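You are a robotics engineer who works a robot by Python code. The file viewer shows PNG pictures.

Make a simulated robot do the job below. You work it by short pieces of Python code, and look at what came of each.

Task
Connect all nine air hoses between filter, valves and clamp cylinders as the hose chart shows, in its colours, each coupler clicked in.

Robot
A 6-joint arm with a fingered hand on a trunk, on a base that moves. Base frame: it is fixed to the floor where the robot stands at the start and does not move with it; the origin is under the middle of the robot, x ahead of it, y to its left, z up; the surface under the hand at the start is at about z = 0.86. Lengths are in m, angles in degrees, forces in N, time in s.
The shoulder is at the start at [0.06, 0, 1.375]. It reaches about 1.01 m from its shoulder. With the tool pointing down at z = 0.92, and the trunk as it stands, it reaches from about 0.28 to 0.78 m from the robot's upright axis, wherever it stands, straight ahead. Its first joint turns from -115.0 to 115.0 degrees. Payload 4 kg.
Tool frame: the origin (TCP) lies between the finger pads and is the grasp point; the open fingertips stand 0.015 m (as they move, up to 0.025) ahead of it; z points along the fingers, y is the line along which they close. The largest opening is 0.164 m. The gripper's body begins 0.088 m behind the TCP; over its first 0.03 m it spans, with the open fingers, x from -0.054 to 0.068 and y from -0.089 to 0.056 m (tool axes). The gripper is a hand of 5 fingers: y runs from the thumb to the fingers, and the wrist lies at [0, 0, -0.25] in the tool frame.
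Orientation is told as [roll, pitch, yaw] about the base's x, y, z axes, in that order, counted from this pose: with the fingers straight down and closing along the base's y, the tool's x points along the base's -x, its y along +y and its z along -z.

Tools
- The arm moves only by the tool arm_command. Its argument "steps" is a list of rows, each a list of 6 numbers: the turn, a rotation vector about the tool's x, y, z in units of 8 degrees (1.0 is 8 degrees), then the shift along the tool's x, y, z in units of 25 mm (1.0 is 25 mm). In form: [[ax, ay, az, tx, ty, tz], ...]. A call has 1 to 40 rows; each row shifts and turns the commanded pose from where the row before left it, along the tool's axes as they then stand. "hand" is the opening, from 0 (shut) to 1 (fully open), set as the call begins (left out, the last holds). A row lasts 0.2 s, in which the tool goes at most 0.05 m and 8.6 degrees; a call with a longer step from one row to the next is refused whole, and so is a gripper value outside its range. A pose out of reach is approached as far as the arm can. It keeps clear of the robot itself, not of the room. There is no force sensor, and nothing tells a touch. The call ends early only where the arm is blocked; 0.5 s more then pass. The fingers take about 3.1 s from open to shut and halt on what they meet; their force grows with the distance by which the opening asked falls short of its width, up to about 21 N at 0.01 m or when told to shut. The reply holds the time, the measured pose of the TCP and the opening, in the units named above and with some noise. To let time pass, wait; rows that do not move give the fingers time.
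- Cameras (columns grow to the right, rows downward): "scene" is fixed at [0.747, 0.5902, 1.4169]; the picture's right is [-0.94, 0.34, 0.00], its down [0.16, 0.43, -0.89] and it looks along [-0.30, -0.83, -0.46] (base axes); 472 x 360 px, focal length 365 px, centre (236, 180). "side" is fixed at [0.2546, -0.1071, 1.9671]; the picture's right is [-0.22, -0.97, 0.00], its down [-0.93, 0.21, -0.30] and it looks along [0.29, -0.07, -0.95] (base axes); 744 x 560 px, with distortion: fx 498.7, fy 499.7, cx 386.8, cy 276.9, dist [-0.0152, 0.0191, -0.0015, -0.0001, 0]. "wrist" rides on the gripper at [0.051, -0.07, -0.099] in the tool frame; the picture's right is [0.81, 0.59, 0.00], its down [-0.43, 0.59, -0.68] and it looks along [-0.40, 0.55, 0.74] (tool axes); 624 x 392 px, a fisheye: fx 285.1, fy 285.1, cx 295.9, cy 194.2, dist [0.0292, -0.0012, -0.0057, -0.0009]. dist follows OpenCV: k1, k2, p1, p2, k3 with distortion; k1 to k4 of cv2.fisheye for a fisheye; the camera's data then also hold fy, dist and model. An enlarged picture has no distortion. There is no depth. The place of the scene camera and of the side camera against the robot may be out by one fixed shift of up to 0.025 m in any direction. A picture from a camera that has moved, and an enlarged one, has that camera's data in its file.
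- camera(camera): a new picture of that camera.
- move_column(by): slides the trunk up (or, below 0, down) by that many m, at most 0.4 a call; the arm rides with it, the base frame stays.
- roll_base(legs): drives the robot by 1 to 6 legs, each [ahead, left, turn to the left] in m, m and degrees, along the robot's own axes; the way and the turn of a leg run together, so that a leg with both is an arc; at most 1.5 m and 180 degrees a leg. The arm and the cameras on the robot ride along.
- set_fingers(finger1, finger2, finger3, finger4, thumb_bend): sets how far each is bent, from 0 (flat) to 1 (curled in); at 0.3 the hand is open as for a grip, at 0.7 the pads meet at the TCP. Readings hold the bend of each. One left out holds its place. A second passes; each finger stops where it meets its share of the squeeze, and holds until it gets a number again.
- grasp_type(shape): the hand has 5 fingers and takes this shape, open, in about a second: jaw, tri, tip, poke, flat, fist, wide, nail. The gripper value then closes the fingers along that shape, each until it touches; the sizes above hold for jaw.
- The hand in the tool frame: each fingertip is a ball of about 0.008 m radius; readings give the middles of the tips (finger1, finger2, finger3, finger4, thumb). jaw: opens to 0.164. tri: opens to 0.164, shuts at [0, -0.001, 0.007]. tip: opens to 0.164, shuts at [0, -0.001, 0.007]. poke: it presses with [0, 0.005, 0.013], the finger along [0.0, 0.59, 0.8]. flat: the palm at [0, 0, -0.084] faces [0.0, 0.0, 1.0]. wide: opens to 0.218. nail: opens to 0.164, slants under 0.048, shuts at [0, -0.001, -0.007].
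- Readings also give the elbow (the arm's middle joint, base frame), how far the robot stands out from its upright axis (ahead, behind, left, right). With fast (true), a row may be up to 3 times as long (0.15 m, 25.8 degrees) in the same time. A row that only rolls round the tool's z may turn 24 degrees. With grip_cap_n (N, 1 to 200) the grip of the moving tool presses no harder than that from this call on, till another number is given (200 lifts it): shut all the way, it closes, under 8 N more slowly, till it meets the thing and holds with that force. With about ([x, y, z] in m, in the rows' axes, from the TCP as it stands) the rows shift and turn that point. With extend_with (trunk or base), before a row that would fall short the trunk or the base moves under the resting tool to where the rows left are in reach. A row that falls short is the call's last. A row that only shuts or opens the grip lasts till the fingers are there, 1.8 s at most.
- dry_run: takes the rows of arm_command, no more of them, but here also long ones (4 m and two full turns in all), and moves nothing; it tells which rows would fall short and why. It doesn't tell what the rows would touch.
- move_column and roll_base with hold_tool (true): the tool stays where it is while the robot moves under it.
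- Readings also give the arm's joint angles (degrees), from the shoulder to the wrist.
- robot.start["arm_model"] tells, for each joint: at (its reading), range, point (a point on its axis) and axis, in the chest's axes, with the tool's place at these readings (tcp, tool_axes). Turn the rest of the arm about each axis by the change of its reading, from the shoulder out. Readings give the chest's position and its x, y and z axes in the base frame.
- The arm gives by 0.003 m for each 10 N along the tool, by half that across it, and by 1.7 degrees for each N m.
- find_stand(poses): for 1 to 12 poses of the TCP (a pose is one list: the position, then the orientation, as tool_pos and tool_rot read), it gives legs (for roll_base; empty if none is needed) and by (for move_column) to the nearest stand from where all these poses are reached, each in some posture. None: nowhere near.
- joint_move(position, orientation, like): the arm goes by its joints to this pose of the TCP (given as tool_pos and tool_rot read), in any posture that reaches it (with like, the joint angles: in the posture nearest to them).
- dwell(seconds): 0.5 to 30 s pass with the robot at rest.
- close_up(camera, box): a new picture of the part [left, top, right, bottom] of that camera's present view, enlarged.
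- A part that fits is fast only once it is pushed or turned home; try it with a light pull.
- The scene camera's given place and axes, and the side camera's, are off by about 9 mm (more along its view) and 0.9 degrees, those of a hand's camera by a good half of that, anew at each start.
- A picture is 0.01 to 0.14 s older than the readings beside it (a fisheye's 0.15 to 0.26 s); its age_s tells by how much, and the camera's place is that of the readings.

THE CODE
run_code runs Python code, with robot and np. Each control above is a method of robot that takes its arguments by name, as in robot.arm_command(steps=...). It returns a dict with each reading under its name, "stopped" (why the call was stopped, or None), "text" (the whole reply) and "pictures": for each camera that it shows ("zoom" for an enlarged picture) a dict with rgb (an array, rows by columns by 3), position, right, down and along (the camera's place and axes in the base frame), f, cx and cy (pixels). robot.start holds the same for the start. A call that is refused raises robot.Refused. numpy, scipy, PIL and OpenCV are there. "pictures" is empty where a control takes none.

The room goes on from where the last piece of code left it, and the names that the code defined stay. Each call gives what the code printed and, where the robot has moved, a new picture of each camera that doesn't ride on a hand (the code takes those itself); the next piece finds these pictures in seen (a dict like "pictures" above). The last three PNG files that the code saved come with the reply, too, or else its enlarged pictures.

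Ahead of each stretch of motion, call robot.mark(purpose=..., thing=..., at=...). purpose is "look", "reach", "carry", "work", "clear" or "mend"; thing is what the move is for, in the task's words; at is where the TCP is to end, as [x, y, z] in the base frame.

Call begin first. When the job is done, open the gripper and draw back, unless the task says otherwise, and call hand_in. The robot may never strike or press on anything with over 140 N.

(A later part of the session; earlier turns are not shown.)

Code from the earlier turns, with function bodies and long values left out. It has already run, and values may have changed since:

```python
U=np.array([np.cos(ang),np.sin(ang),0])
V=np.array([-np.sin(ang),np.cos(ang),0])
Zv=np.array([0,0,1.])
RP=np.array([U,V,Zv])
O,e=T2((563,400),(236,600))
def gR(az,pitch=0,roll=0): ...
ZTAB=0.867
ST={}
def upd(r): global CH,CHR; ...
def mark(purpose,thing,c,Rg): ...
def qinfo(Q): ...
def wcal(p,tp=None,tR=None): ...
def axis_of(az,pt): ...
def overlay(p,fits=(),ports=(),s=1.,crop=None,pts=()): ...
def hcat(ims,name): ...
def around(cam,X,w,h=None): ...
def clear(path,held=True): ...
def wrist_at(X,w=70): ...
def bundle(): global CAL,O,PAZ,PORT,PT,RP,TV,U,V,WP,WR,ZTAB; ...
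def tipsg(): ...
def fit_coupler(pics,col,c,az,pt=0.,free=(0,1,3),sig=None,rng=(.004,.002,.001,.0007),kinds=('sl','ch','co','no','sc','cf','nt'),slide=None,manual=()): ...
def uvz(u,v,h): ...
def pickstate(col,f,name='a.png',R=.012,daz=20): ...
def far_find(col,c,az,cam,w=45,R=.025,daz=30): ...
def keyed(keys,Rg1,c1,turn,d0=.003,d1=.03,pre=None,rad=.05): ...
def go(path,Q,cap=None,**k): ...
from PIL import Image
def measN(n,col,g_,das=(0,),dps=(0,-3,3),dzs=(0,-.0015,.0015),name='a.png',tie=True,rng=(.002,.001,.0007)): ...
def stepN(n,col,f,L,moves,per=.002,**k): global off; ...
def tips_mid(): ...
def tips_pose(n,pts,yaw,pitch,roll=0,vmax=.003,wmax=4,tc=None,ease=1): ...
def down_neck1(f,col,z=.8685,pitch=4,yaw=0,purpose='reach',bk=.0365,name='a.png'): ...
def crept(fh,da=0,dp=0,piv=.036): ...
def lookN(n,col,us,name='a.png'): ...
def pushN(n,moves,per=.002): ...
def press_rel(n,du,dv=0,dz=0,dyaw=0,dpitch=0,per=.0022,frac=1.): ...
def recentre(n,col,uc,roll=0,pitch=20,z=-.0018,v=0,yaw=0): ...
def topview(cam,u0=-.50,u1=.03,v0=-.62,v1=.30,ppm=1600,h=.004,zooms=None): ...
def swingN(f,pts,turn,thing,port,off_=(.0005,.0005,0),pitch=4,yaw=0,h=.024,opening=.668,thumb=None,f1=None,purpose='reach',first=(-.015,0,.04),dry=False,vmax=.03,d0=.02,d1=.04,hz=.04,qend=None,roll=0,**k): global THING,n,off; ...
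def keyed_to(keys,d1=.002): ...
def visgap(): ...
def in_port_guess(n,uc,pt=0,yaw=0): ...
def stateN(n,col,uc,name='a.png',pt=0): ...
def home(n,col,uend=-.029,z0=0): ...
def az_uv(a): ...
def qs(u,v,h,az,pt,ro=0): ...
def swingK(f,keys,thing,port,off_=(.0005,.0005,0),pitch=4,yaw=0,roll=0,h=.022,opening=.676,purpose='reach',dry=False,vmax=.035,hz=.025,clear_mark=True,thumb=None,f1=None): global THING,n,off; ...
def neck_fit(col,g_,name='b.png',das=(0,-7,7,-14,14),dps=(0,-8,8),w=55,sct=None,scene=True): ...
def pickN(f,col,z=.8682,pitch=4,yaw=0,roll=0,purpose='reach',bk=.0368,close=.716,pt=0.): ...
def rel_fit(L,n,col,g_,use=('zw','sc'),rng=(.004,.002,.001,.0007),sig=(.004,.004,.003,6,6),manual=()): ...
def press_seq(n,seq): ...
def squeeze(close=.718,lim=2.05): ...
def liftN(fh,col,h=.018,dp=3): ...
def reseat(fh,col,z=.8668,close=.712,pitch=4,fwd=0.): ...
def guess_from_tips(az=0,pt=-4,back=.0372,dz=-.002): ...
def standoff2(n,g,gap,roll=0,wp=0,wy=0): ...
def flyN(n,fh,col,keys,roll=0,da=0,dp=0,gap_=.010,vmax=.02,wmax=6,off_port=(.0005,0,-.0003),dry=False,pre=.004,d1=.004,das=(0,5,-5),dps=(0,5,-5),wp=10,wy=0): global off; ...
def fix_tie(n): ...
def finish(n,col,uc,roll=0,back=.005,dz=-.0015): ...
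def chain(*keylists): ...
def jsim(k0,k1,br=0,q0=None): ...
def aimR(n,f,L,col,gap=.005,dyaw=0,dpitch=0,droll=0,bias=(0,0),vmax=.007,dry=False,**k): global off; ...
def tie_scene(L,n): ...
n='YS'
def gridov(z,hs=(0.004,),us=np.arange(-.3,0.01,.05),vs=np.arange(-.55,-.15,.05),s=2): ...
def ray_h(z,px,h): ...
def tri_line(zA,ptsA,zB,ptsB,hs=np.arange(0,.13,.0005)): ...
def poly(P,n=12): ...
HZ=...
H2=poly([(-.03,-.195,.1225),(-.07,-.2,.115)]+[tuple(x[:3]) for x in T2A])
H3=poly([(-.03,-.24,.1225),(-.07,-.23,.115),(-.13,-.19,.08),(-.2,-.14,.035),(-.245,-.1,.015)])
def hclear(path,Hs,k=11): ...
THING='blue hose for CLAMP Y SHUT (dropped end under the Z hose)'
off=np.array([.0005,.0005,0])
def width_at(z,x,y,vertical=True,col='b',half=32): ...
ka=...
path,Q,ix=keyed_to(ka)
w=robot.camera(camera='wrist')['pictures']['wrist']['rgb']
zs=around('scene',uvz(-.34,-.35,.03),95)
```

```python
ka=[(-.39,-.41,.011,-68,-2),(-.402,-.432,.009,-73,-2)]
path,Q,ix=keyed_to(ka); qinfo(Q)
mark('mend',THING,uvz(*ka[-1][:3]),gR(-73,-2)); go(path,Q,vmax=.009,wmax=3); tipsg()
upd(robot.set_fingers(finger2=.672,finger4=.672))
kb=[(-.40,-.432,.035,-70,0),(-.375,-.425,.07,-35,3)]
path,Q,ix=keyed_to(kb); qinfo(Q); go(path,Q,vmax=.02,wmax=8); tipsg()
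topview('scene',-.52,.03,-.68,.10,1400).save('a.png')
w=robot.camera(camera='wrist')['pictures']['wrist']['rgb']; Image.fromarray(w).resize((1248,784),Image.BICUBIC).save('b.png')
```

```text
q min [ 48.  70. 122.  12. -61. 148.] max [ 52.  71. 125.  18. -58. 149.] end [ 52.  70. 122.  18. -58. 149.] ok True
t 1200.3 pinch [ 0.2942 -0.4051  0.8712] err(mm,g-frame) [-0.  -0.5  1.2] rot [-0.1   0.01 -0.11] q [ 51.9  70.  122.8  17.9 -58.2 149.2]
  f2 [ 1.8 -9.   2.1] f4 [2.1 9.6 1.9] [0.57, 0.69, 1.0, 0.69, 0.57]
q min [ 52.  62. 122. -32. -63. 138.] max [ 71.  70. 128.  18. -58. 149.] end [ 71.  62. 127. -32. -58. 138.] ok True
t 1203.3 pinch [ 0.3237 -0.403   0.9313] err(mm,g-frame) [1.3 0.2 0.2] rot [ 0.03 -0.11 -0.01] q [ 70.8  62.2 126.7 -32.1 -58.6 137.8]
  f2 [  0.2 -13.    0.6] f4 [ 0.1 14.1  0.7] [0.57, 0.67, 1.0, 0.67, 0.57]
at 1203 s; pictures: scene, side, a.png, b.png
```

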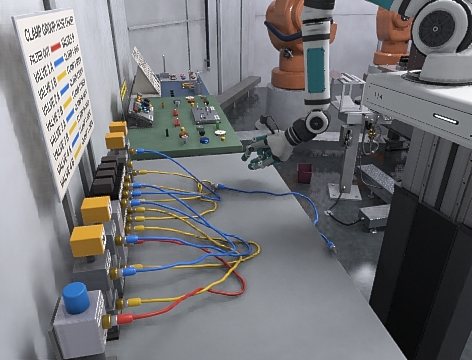

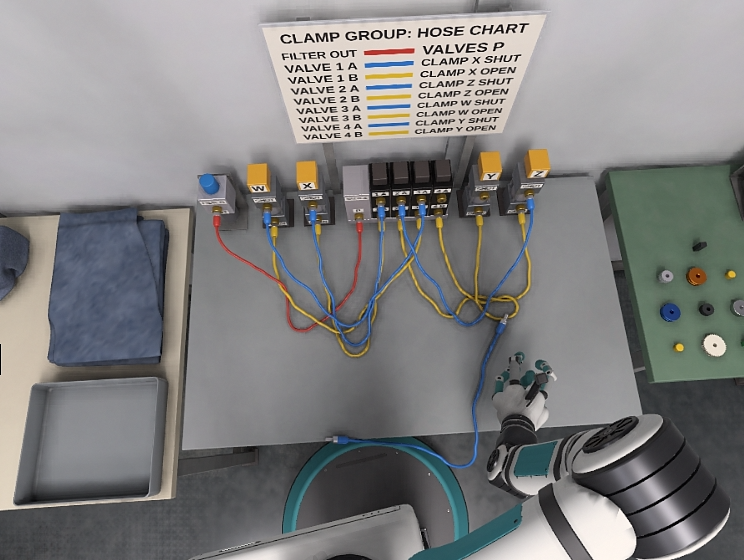

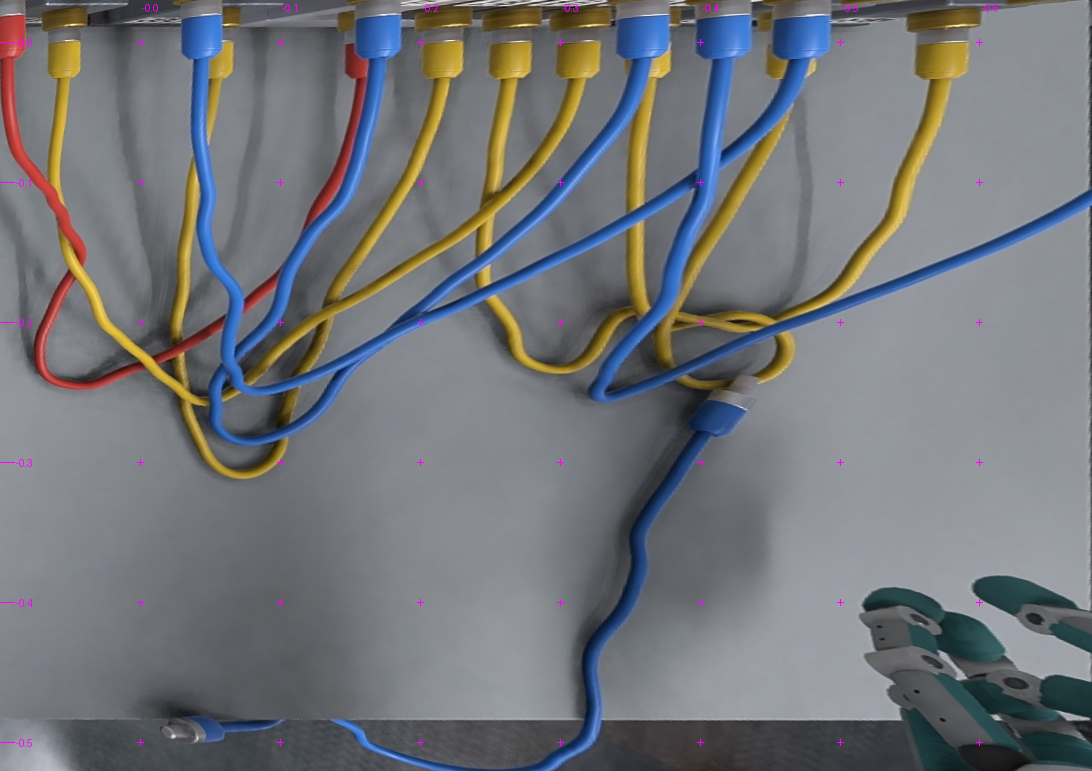

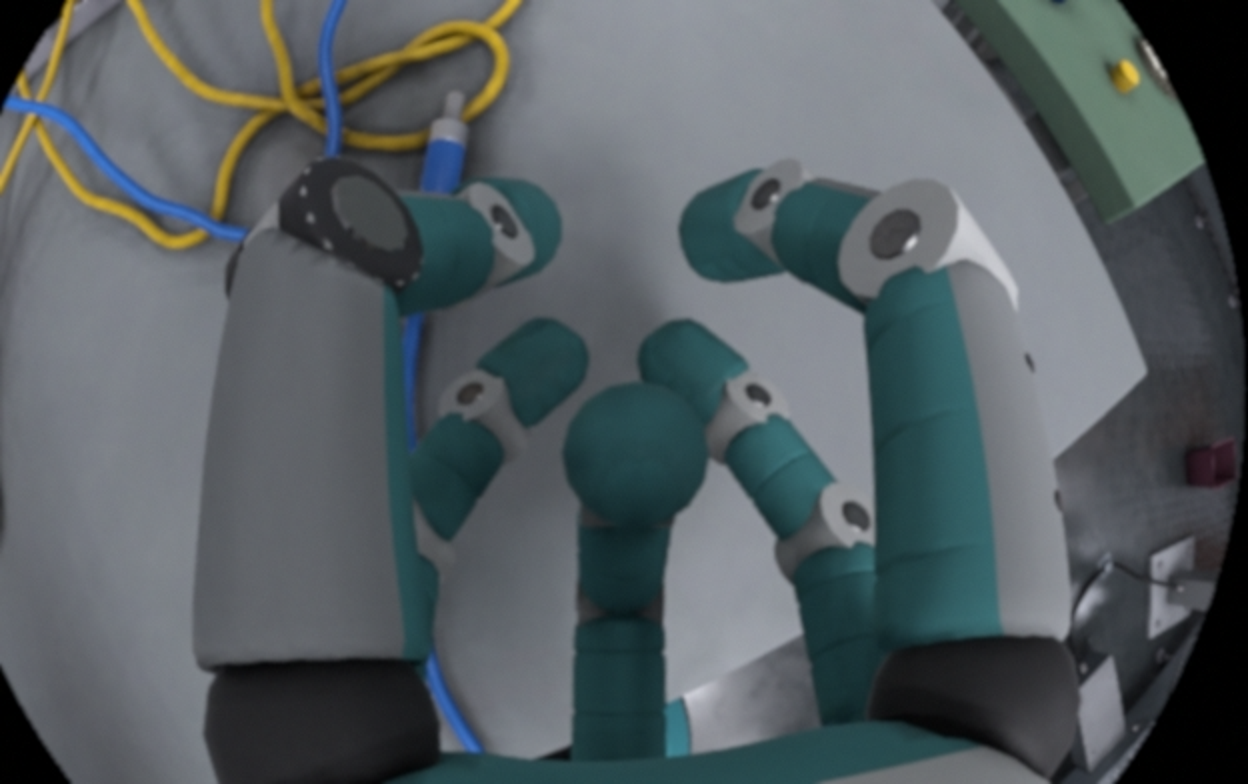

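```python
z1=around('side',uvz(-.49,-.07,.007),60); z2=around('scene',uvz(-.49,-.06,.007),45); z3=around('scene',uvz(-.265,-.415,.007),30)
hcat([Image.fromarray(z1['rgb']),Image.fromarray(z2['rgb']).resize((734,560),Image.BICUBIC)],'a.png')
fb,ib=far_find('b',uvz(-.255,-.42,.0073),-40,'side')
zsd=around('side',uvz(-.265,-.415,.007),45)
g=fit_coupler([z3,zsd],'b',fb['c'],fb['az'],5,free=(0,1,2,3,4),sig=(.004,.004,.006,6,10)); print(np.round(RP@(g['c']-O),4),g['c'][2]-ZTAB,g['az'],g['pt'],g['n'])
hcat([overlay(z3,[g],s=1.5),overlay(zsd,[g],s=.95)],'b.png')
print(robot.camera(camera='side')['clock'] if 'clock' in robot.camera(camera='side') else '')
```

```text
b collar uv [-0.2514 -0.416 ] az -40.7 [55] 0.9
[-0.251  -0.4162 -0.1145] 0.008053634238469831 -39.990929290759674 5.330174088240781 [39, 59]
at 1203 s; pictures: a.png, b.png
```

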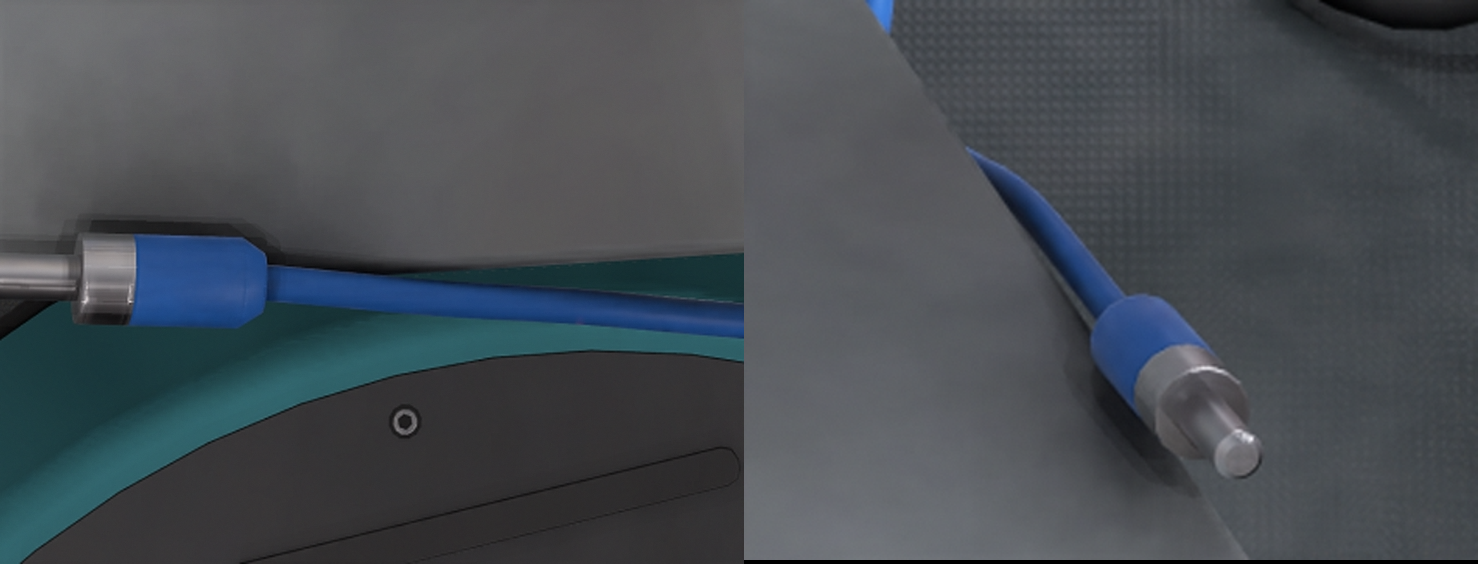

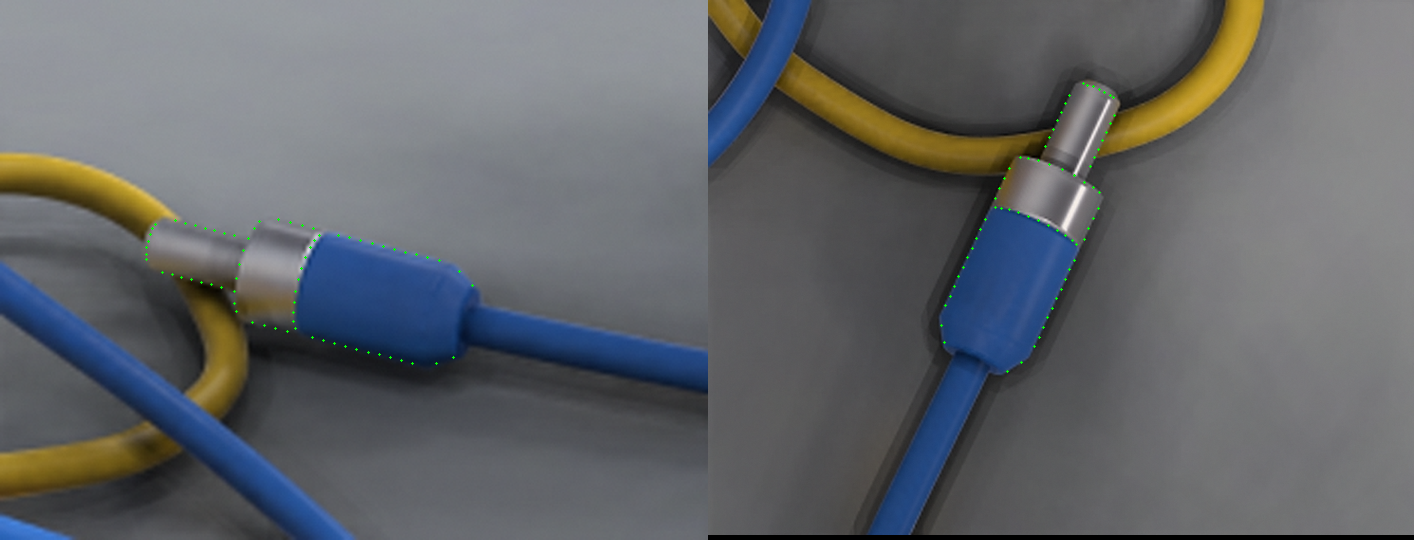

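```python
import time
def quick(n,g,name='a.png',**k): 
    t0=time.time(); r=measN(n,'b',g,tie=False,dps=k.get('dps',(0,)),das=k.get('das',(0,)),dzs=(0,),rng=(.003,.002,.001,.0007),name=name); print('   fit took %.1f s'%(time.time()-t0)); return r
def level_rows(f,feed=7.0,ky=.3,kp=.8):
    yaw=f['az']-PAZ; pt=f['pt']; dv=54*np.sin(np.radians(yaw)); dz=54*np.sin(np.radians(pt)); arc=54*(1-np.cos(np.radians(yaw))*np.cos(np.radians(pt)))
    m=max(3,int(np.ceil(np.hypot(dv,dz)/2.8))); w=np.linspace(.6,1.6,m); w/=w.sum(); a=np.linspace(1.8,.2,m); a/=a.sum()
    return [(feed*.62*w[i]+arc*a[i],dv/m,dz/m,-yaw*ky/m,-pt*kp/m) for i in range(m)]+[(feed*.38,0,.2,0,0)]
def auto_in(n,f,L,dyaw=0,dpitch=0,ky=.3,kp=.8):
    global off
    f,L=aimR(n,f,L,'b',gap=.003,dyaw=dyaw,dpitch=dpitch,vmax=.008,dps=(0,),dzs=(0,),rng=(.003,.002,.001,.0007)); t=f['tip']*1000
    if not(abs(t[1])<2 and abs(t[2])<2 and -5.8<t[0]<-1.2 and f['n'][0]>30 and f['n'][1]>25): print('STOP at aim'); return f,L,False
    off=off+L['d']; L['d']=np.zeros(3); du=2.4-t[0]
    press_seq(n,[(du*.25,-t[1],-t[2],0,0),(du*.35,0,0,0,0),(du*.4,0,0,0,0)])
    f,L=quick(n,f['g'],'b.png'); t=f['tip']*1000
    if abs(t[1])<1.0 and abs(t[2])<1.0 and -1<t[0]<1.0:
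        press_seq(n,[(1.2,-t[1]*.5,-t[2]*.5,0,0),(1.2,0,0,0,0)]); f,L=quick(n,f['g'],'b.png'); t=f['tip']*1000
    if not(abs(t[1])<1.1 and abs(t[2])<1.1 and t[0]>=1.0): print('STOP at entry'); return f,L,False
    press_seq(n,level_rows(f,9.3-t[0],ky,kp)); u=lookN(n,'b',(-.007,-.009,-.011,-.005),'c.png'); return f,L,u
print(np.round(level_rows(dict(az=PAZ-8,pt=12)),2))
kk=[(-.262,-.407,.065,-35,12),(-.205,-.407,.125,-23,20),(-.125,-.39,.135,-12,20,-3)]
fh0=dict(c=np.array([.038,-.002,-.004]),az=-3,pt=-5)
(p0,Q0),=chain([(-.282,-.398,.026,-40,7)]); sv=dict(ST); ST['cp'],ST['cR']=p0[-1]; ST['q']=Q0[-1]
try:
    c1,Rg1=standoff2('YS',fh0,.010,-4,12,-3); path,Q,ix=keyed(kk,Rg1,c1,0,d1=.004,pre=U*.004-Zv*.004); qinfo(Q); clear(path); hclear(path,(HZ,H2,H3))
finally: ST.update(sv)
```

```text
[[ 1.08 -1.5   2.25  0.48 -1.92]
 [ 1.15 -1.5   2.25  0.48 -1.92]
 [ 1.21 -1.5   2.25  0.48 -1.92]
 [ 1.27 -1.5   2.25  0.48 -1.92]
 [ 1.33 -1.5   2.25  0.48 -1.92]
 [ 2.66  0.    0.2   0.    0.  ]]
q min [ 52.  62. 117. -32. -64. 138.] max [ 71.  72. 127. -11. -58. 142.] end [ 52.  72. 117. -11. -63. 142.] ok True
q min [ 45.  64.  93. -40. -68. 141.] max [ 55.  72. 117. -11. -51. 151.] end [ 45.  69.  93. -39. -51. 151.] ok True
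max u (mm) [-246. -235. -218. -200. -180. -155. -129. -102.  -75.  -49.  -24.] worst -24
min h (mm) [ 16.  38.  60.  81.  97. 109. 116. 118. 116. 111. 100.] worst 16
nose pitch [7, 10, 13, 17, 19, 20, 20, 20, 20, 18, 17]
[26 32 40 46 52 56 47 41 42 33 25] worst 25
[ 47  57  70  84  98 105 103  99  95  93  91] worst 47
[197 196 193 188 182 171 158 141 122 103  87] worst 87
at 1203 s; pictures: none, as the robot has not moved
```

```python
fb['c']=g['c'].copy(); fb['c'][2]=ZTAB+.0073; fb['c']=fb['c']+V*.002+U*.001; fb['az']=-40.3
swingK(fb,[],'blue hose coupler for CLAMP Y SHUT','YS',opening=None,pitch=5,vmax=.025,purpose='mend',hz=.015)
f=pickstate('b',fb)
```

```text
q min [ 51.  62. 116. -32. -61. 138.] max [ 71.  72. 127. -10. -58. 142.] end [ 51.  72. 116. -10. -61. 142.] ok True
t 1205.3 pinch [ 0.4192 -0.3883  0.8834] err(mm,g-frame) [-0.5  0.8  0.4] rot [-0.09 -0.1  -0.18] q [ 51.6  71.3 116.8 -10.2 -61.1 142.3]
  f2 [  0.2 -13.    0.6] f4 [ 0.1 14.1  0.7] [0.57, 0.67, 1.0, 0.67, 0.57]
b collar uv [-0.251  -0.4149] az -40.3 [57] 0.93
pinch goal in hand frame [ 14.   -1.1 -15.3] daz 0.0 | hand higher than thought: camera -2.0 reading 0.4
at 1205 s; pictures: scene, side, a.png
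```

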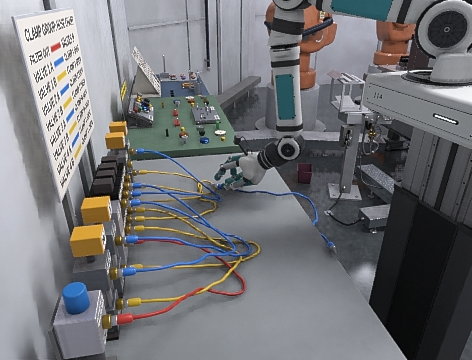

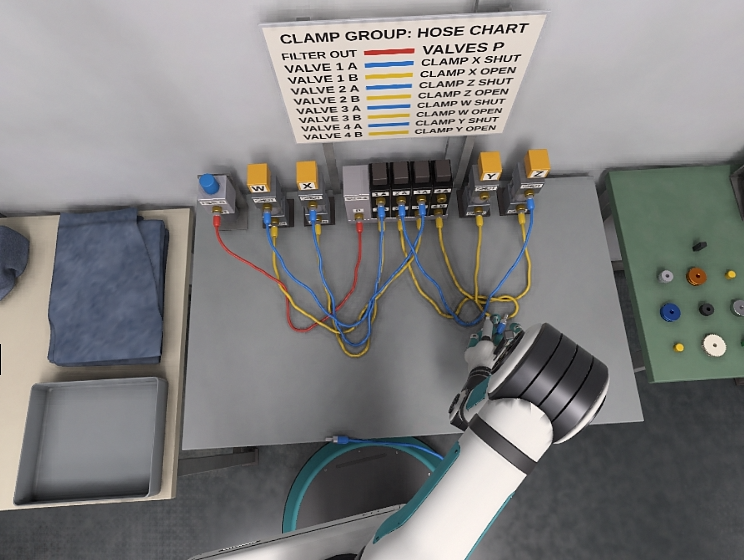

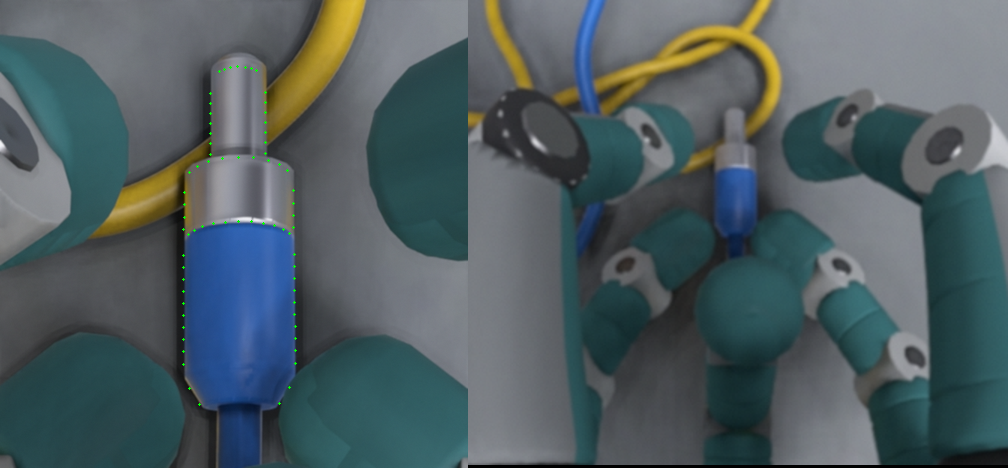

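```python
fh,ok=pickN(f,'b',bk=.0364,z=.8666,close=.714,pitch=5,pt=4.,purpose='mend'); print(ok)
```

```text
t 1206.8 pinch [ 0.4183 -0.3907  0.8679] err(mm,g-frame) [ 0.6 -0.5  1.4] rot [-0.09 -0.1  -0.21] q [ 51.7  74.  114.4 -10.4 -61.4 142.2]
  f2 [ -0.1 -13.1   1.2] f4 [ 1.  14.1  1.4] [0.57, 0.68, 1.0, 0.67, 0.57]
in hand: collar [35.4  0.3  1. ] yaw -0.0 pitch 0.7 | world pitch 5.7 | rear from tips [ 2.6 -0.2 -0.6] [66] 1.0 gap 27.2 vis 7.4
  f2 [  3.1 -10.9   3. ] f4 [2.9 8.  2.9] [0.57, 0.68, 1.0, 0.7, 0.57]
  vis 1.88
in hand: collar [38.1 -1.6  2.3] yaw 0.9 pitch 2.4 | world pitch 7.4 | rear from tips [ 2.8 -0.6 -1.9] [68] 1.0 gap 18.9 vis 2.7
True
at 1208 s; pictures: scene, side, a.png, b.png
```

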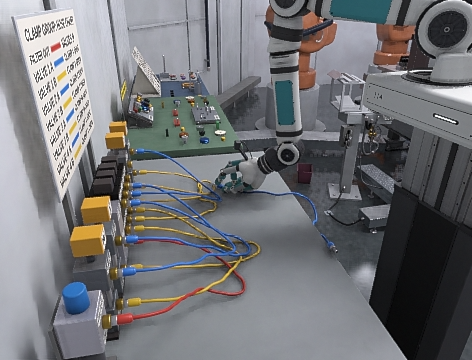

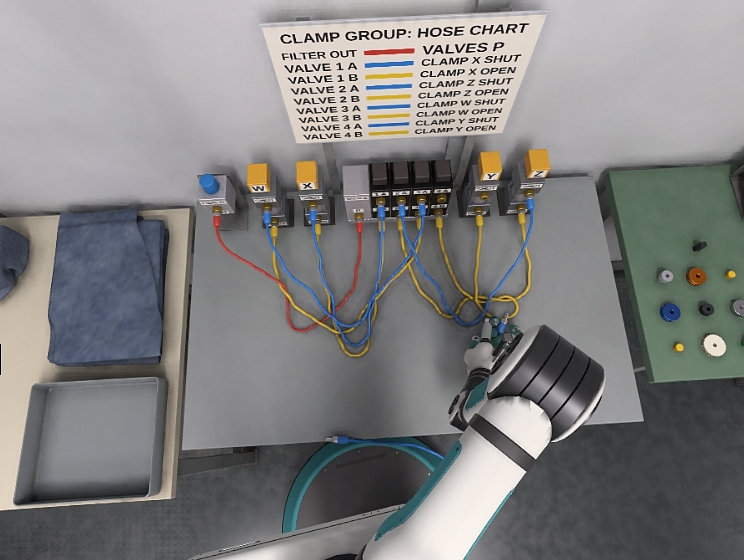

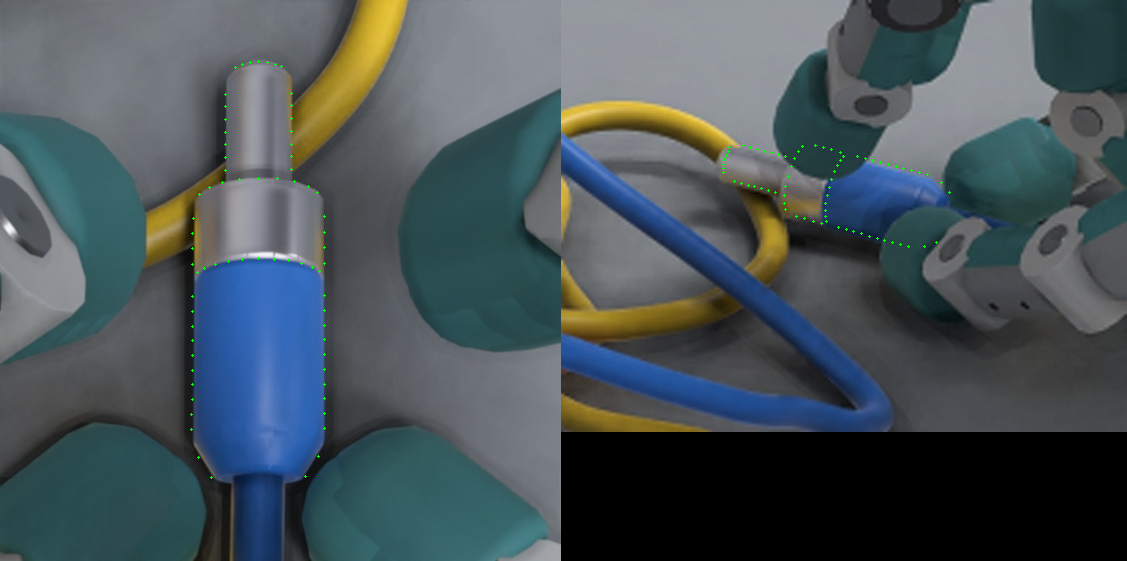

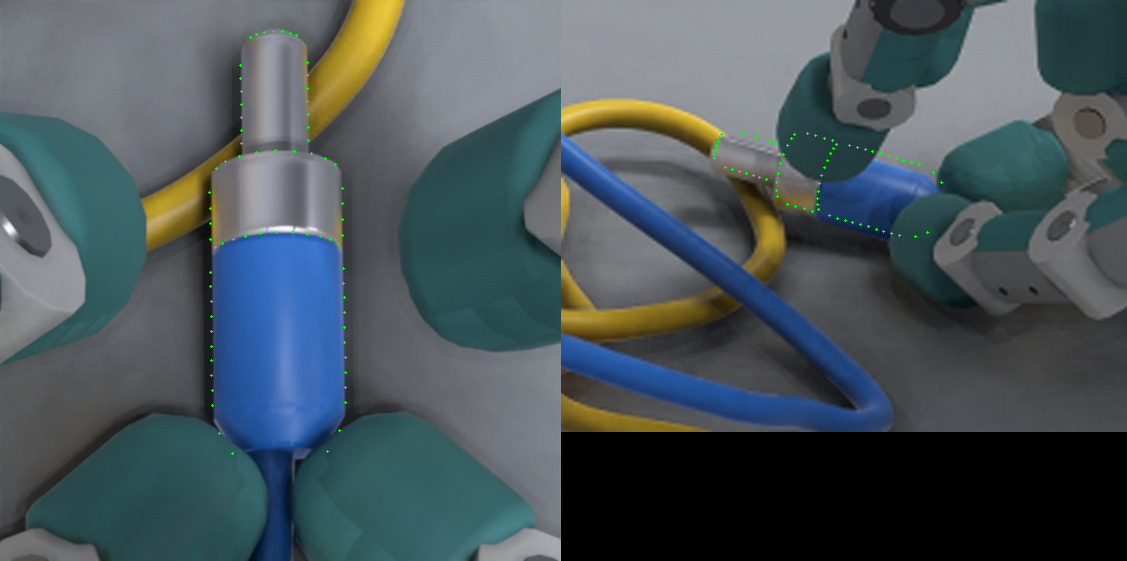

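```python
fh,ok=liftN(fh,'b'); print([round(visgap(),2) for _ in range(2)])
```

```text
t 1209.7 pinch [ 0.4175 -0.3912  0.8837] err(mm,g-frame) [ 0.3 -1.4 -0.7] rot [-0.01  0.37 -0.23] q [ 52.   72.8 116.4 -10.6 -64.7 142.1]
  f2 [ 2.8 -8.3  1.9] f4 [ 2.  10.2  1.3] [0.57, 0.69, 1.0, 0.68, 0.57]
in hand: collar [38.4  2.3 -2.1] yaw 2.3 pitch -1.3 | world pitch 6.7 | rear from tips [ 3.7  0.1 -3. ] [65] 0.99 gap 18.5 vis 2.3
held True
[2.33, 2.3]
at 1210 s; pictures: scene, side, c.png
```

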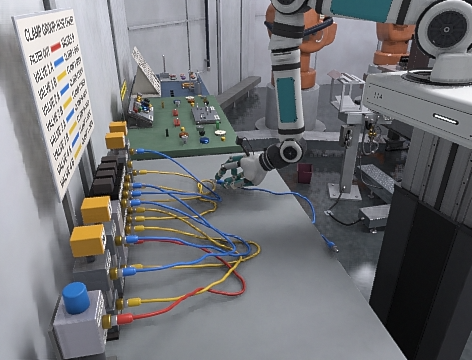

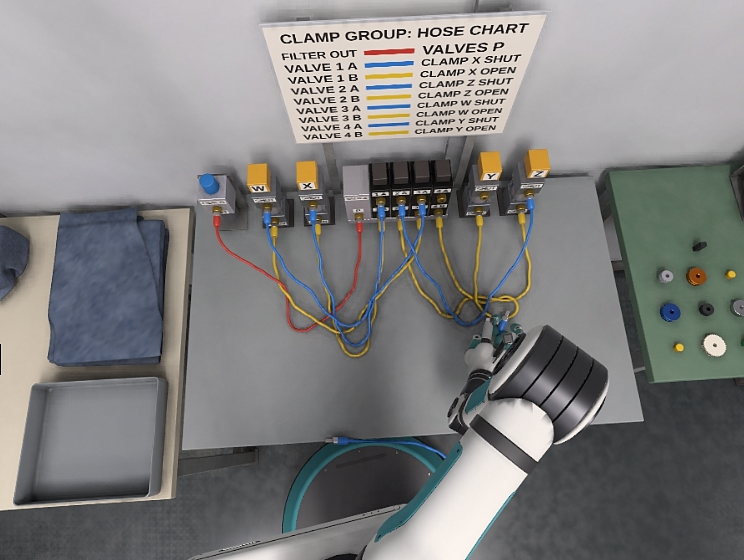

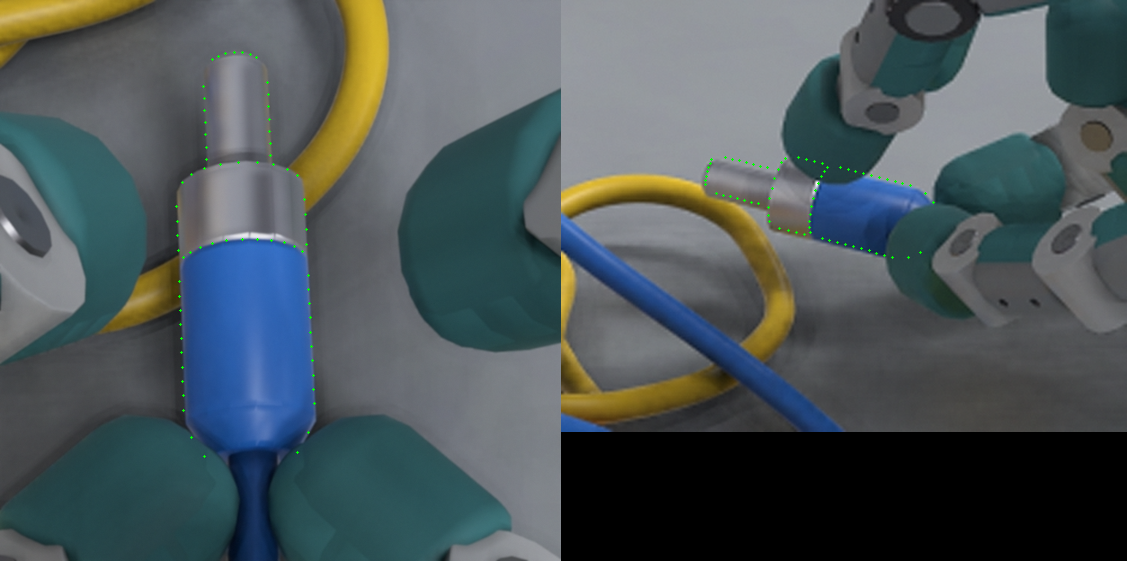

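```python
kk=[(-.262,-.407,.065,-35,12),(-.205,-.407,.122,-24,19),(-.125,-.39,.13,-14,18,-2)]
f,L=flyN(n,fh,'b',kk,roll=-3,da=-2,dp=0,wp=14,wy=-1,gap_=.012,vmax=.018,wmax=5,das=(0,),dps=(0,6,-6))
print(f['tip'],f['az']-PAZ,f['pt'])
```

```text
q min [ 45.  64.  94. -40. -67. 141.] max [ 55.  73. 117. -11. -49. 153.] end [ 45.  69.  94. -39. -49. 153.] ok True
t 1213.7 pinch [ 0.6347 -0.4104  0.9727] err(mm,g-frame) [-0.9 -1.6  0.7] rot [ 0.11  0.05 -0.2 ] q [ 45.3  68.2  94.1 -39.1 -49.  153.4]
  f2 [ 0.9 -7.3  0.7] f4 [1.1 7.  4.7] [0.57, 0.7, 1.0, 0.71, 0.57]
vis 0.08
scene tie [0.5 0.  0.2] 21 0.12
cam shift [-0.4 -1.2 -0.3] hole (boss [-0.2 -0.9 -0.1]) slide 1.1 | tip u,v,z [-16.2  -1.7   5.4] yaw -7.7 pitch 30.4 [11, 0] 0.94 | in hand [36.8  1.8  0.1] -6.5 14.9
gap 14.9
[-0.0162 -0.0017  0.0054] -7.672360289740805 30.418602976022225
at 1214 s; pictures: scene, side, a.png
```

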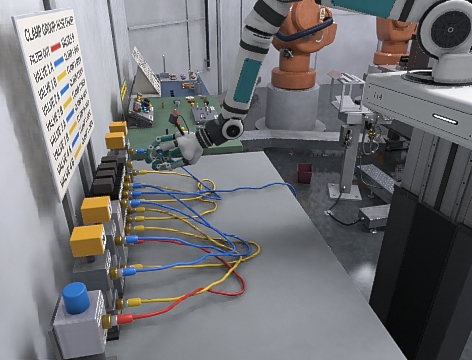

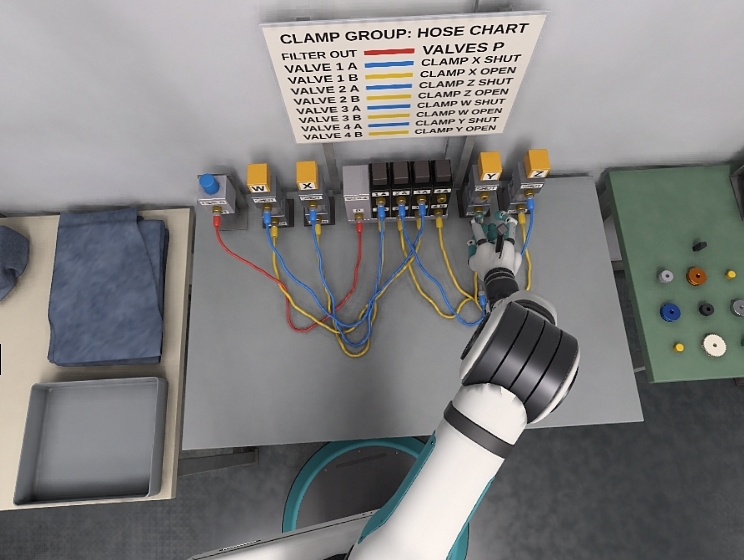

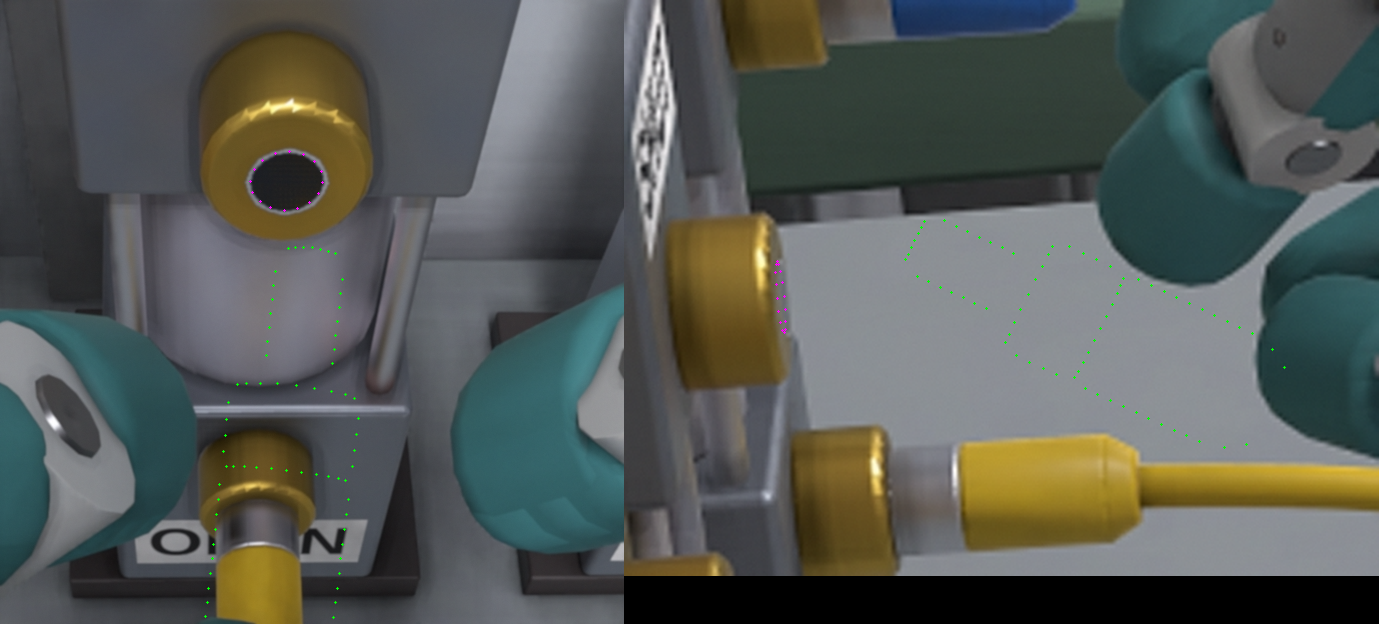

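```python
zs=around('scene',uvz(-.33,-.36,.0),150); gridov(zs,us=np.arange(-.5,-.09,.05),vs=np.arange(-.55,-.15,.05),s=2.6).save('a.png')
zs2=around('scene',uvz(-.21,-.37,.02),45); zd2=around('side',uvz(-.21,-.36,.02),70)
hcat([gridov(zs2,s=1.6),gridov(zd2,s=1.0)],'b.png')
w=robot.camera(camera='wrist')['pictures']['wrist']['rgb']; Image.fromarray(w).resize((1248,784),Image.BICUBIC).save('c.png')
```

```text
at 1218 s; pictures: a.png, b.png, c.png
```

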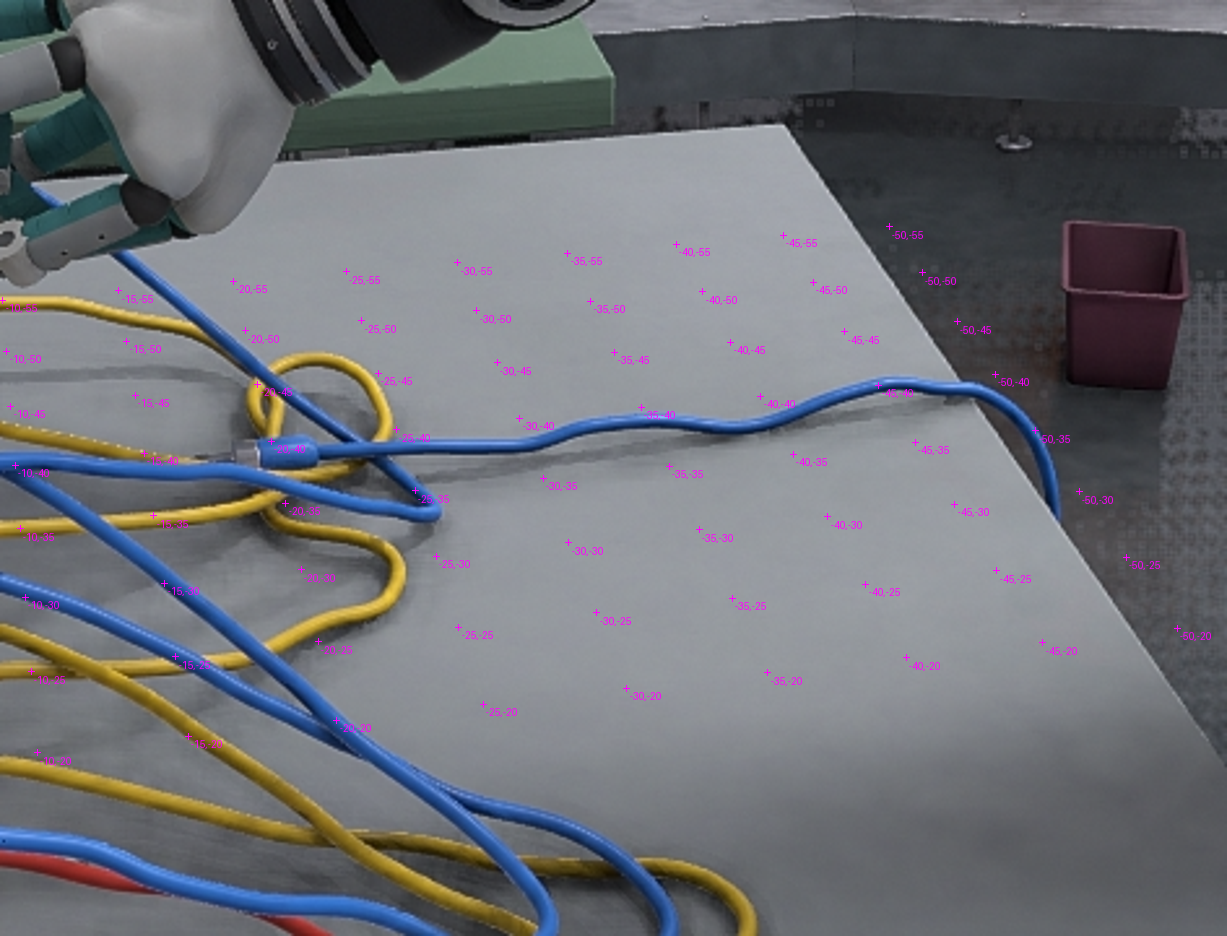

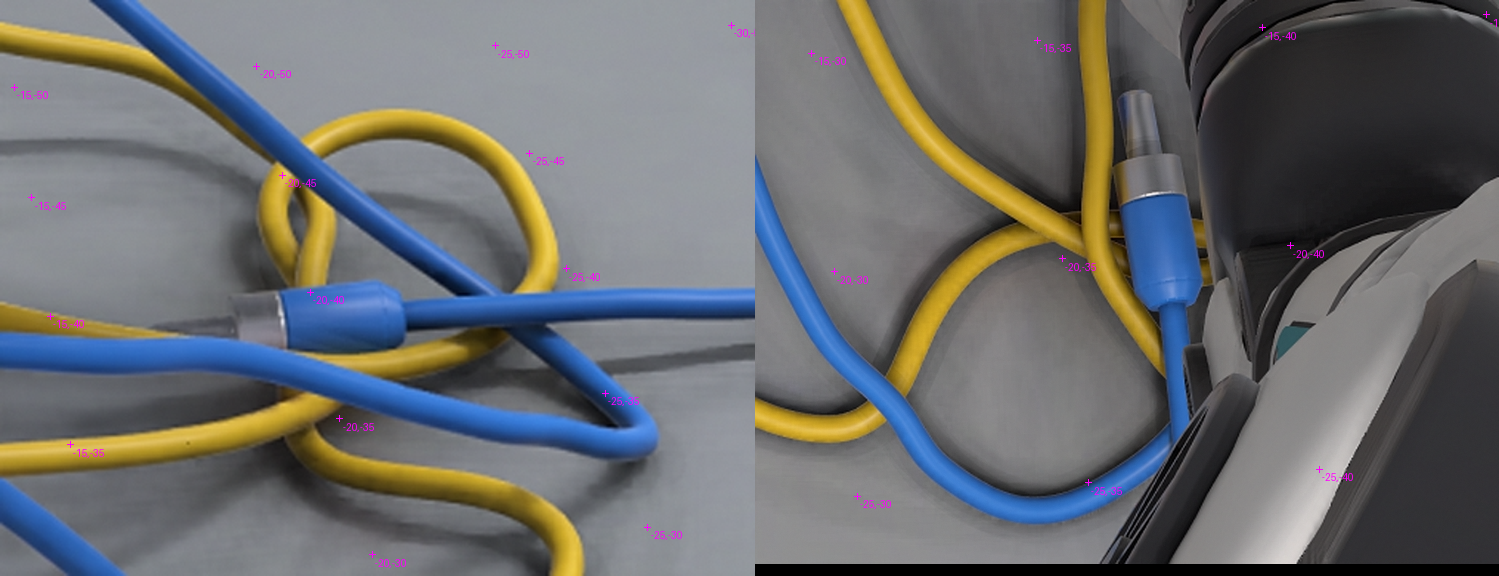

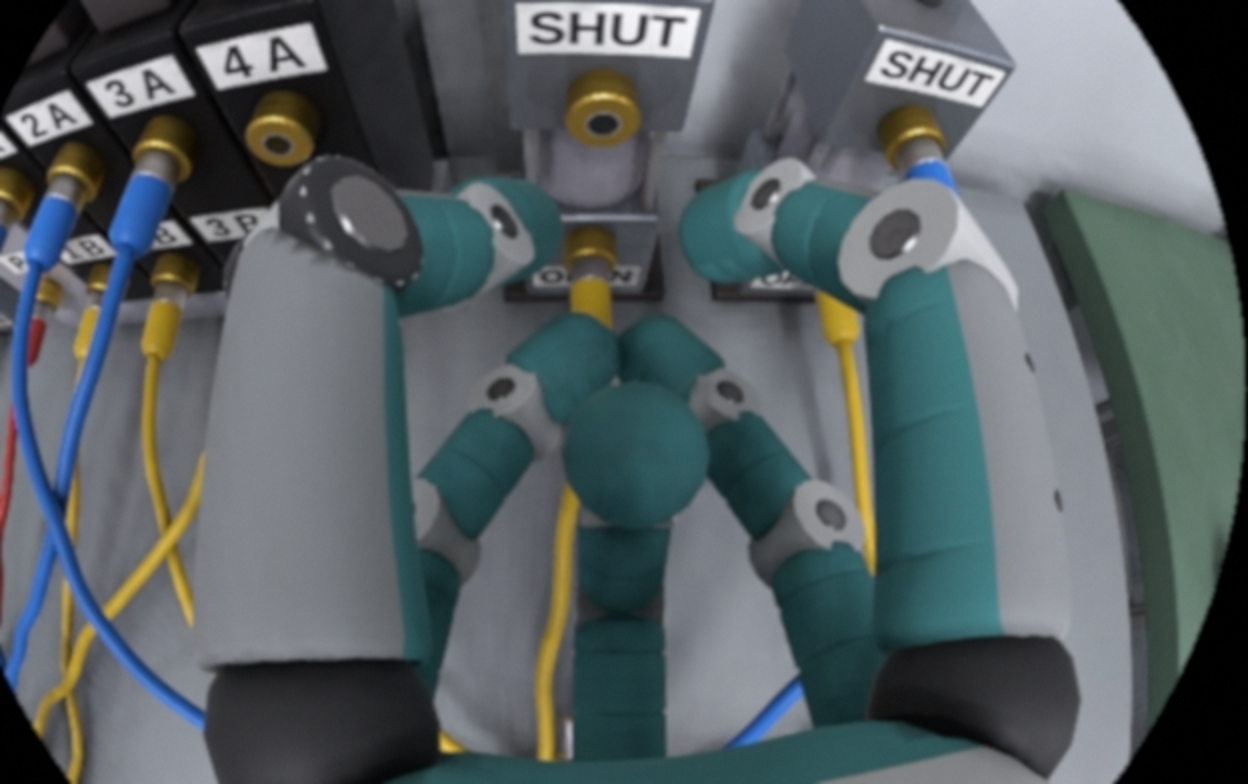

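```python
best=None
for h in (.014,.018,.022):
  for pt in (-12,-6):
    c0=ray_h(zd2,(1147-755,158),h)
    g=fit_coupler([zs2,zd2],'b',c0,-5,pt,free=(0,1,2,3,4),sig=(.004,.004,.006,6,10))
    s=sum(g['n'])*g['inl']
    if best is None or s>best[0]: best=(s,g)
g=best[1]; print(np.round(RP@(g['c']-O),4),'h',g['c'][2]-ZTAB,g['az'],g['pt'],g['n'],g['inl'])
nk=g['c']-axis_of(g['az'],g['pt'])*.0364; print('neck',np.round(RP@(nk-O),4),nk[2]-ZTAB)
hcat([overlay(zs2,[g],s=1.5),overlay(zd2,[g],s=.95)],'a.png')
A4=np.array([(1095,100),(1097,200),(1098,255),(1112,293),(1135,327),(1158,360)])-[755,0]
B4=np.array([(0,315),(150,337),(300,362),(380,362),(450,350),(500,335),(535,305),(545,260)])/1.6
print(np.round(tri_line(zd2,A4,zs2,B4,np.arange(0,.04,.0005)),4))
```

```text
[-0.1822 -0.3684 -0.1084] h 0.014163313502176034 -5.732725038590432 1.8149265372500722 [22, 62] 0.9438202247191011
neck [-0.2185 -0.3708 -0.1095] 0.013010483762999181
[[-0.1691 -0.3579  0.02    0.5485]
 [-0.1899 -0.357   0.014   0.7736]
 [-0.2019 -0.3561  0.0125  0.6203]
 [-0.21   -0.3586  0.0105  0.5687]
 [-0.2173 -0.3631  0.0085  0.4208]
 [-0.2246 -0.3675  0.007   0.3326]]
at 1218 s; pictures: a.png
```

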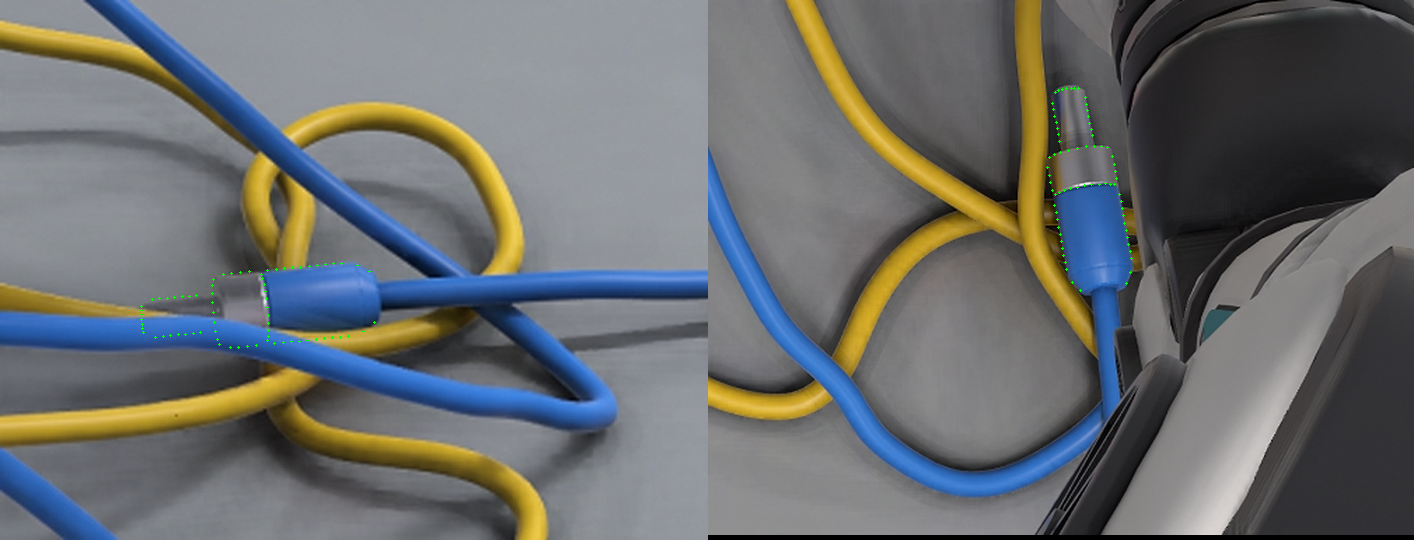

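```python
mark('mend',THING,uvz(-.262,-.373,.016),gR(-7,2))
upd(robot.set_fingers(finger2=.670,finger4=.670)); off=np.array([.0005,.0005,0])
ka=[(-.12,-.375,.125,-9,12,-1),(-.225,-.373,.09,-7,4,0),(-.262,-.373,.042,-7,2,0)]
path,Q,ix=keyed_to(ka); qinfo(Q); hclear(path,(HZ,H2,H3)); go(path,Q,vmax=.028,wmax=8); tipsg()
zw=wcal(wrist_at(uvz(-.235,-.372,.016),190),ST['cp']+off,ST['cR']); zs2=around('scene',uvz(-.245,-.37,.02),50)
hcat([Image.fromarray(zw['rgb']),Image.fromarray(zs2['rgb']).resize((944,720),Image.BICUBIC)],'a.png')
```

```text
q min [ 45.  61.  94. -56. -50. 146.] max [ 61.  68. 112. -39. -48. 155.] end [ 61.  67. 111. -56. -49. 146.] ok True
[23 29 39 40 37 34 34 36 38 37 28] worst 23
[93 90 87 85 86 89 88 81 67 52 42] worst 42
[ 90  99 112 123 130 139 149 159 167 174 181] worst 90
t 1221.6 pinch [ 0.443  -0.3693  0.9033] err(mm,g-frame) [0.3 0.6 0.2] rot [ 0.15 -0.17 -0.03] q [ 61.3  66.9 110.9 -55.8 -49.  146.4]
  f2 [  0.3 -12.9   0.2] f4 [-0.5 13.4  0.9] [0.57, 0.67, 1.0, 0.67, 0.57]
at 1222 s; pictures: scene, side, a.png
```

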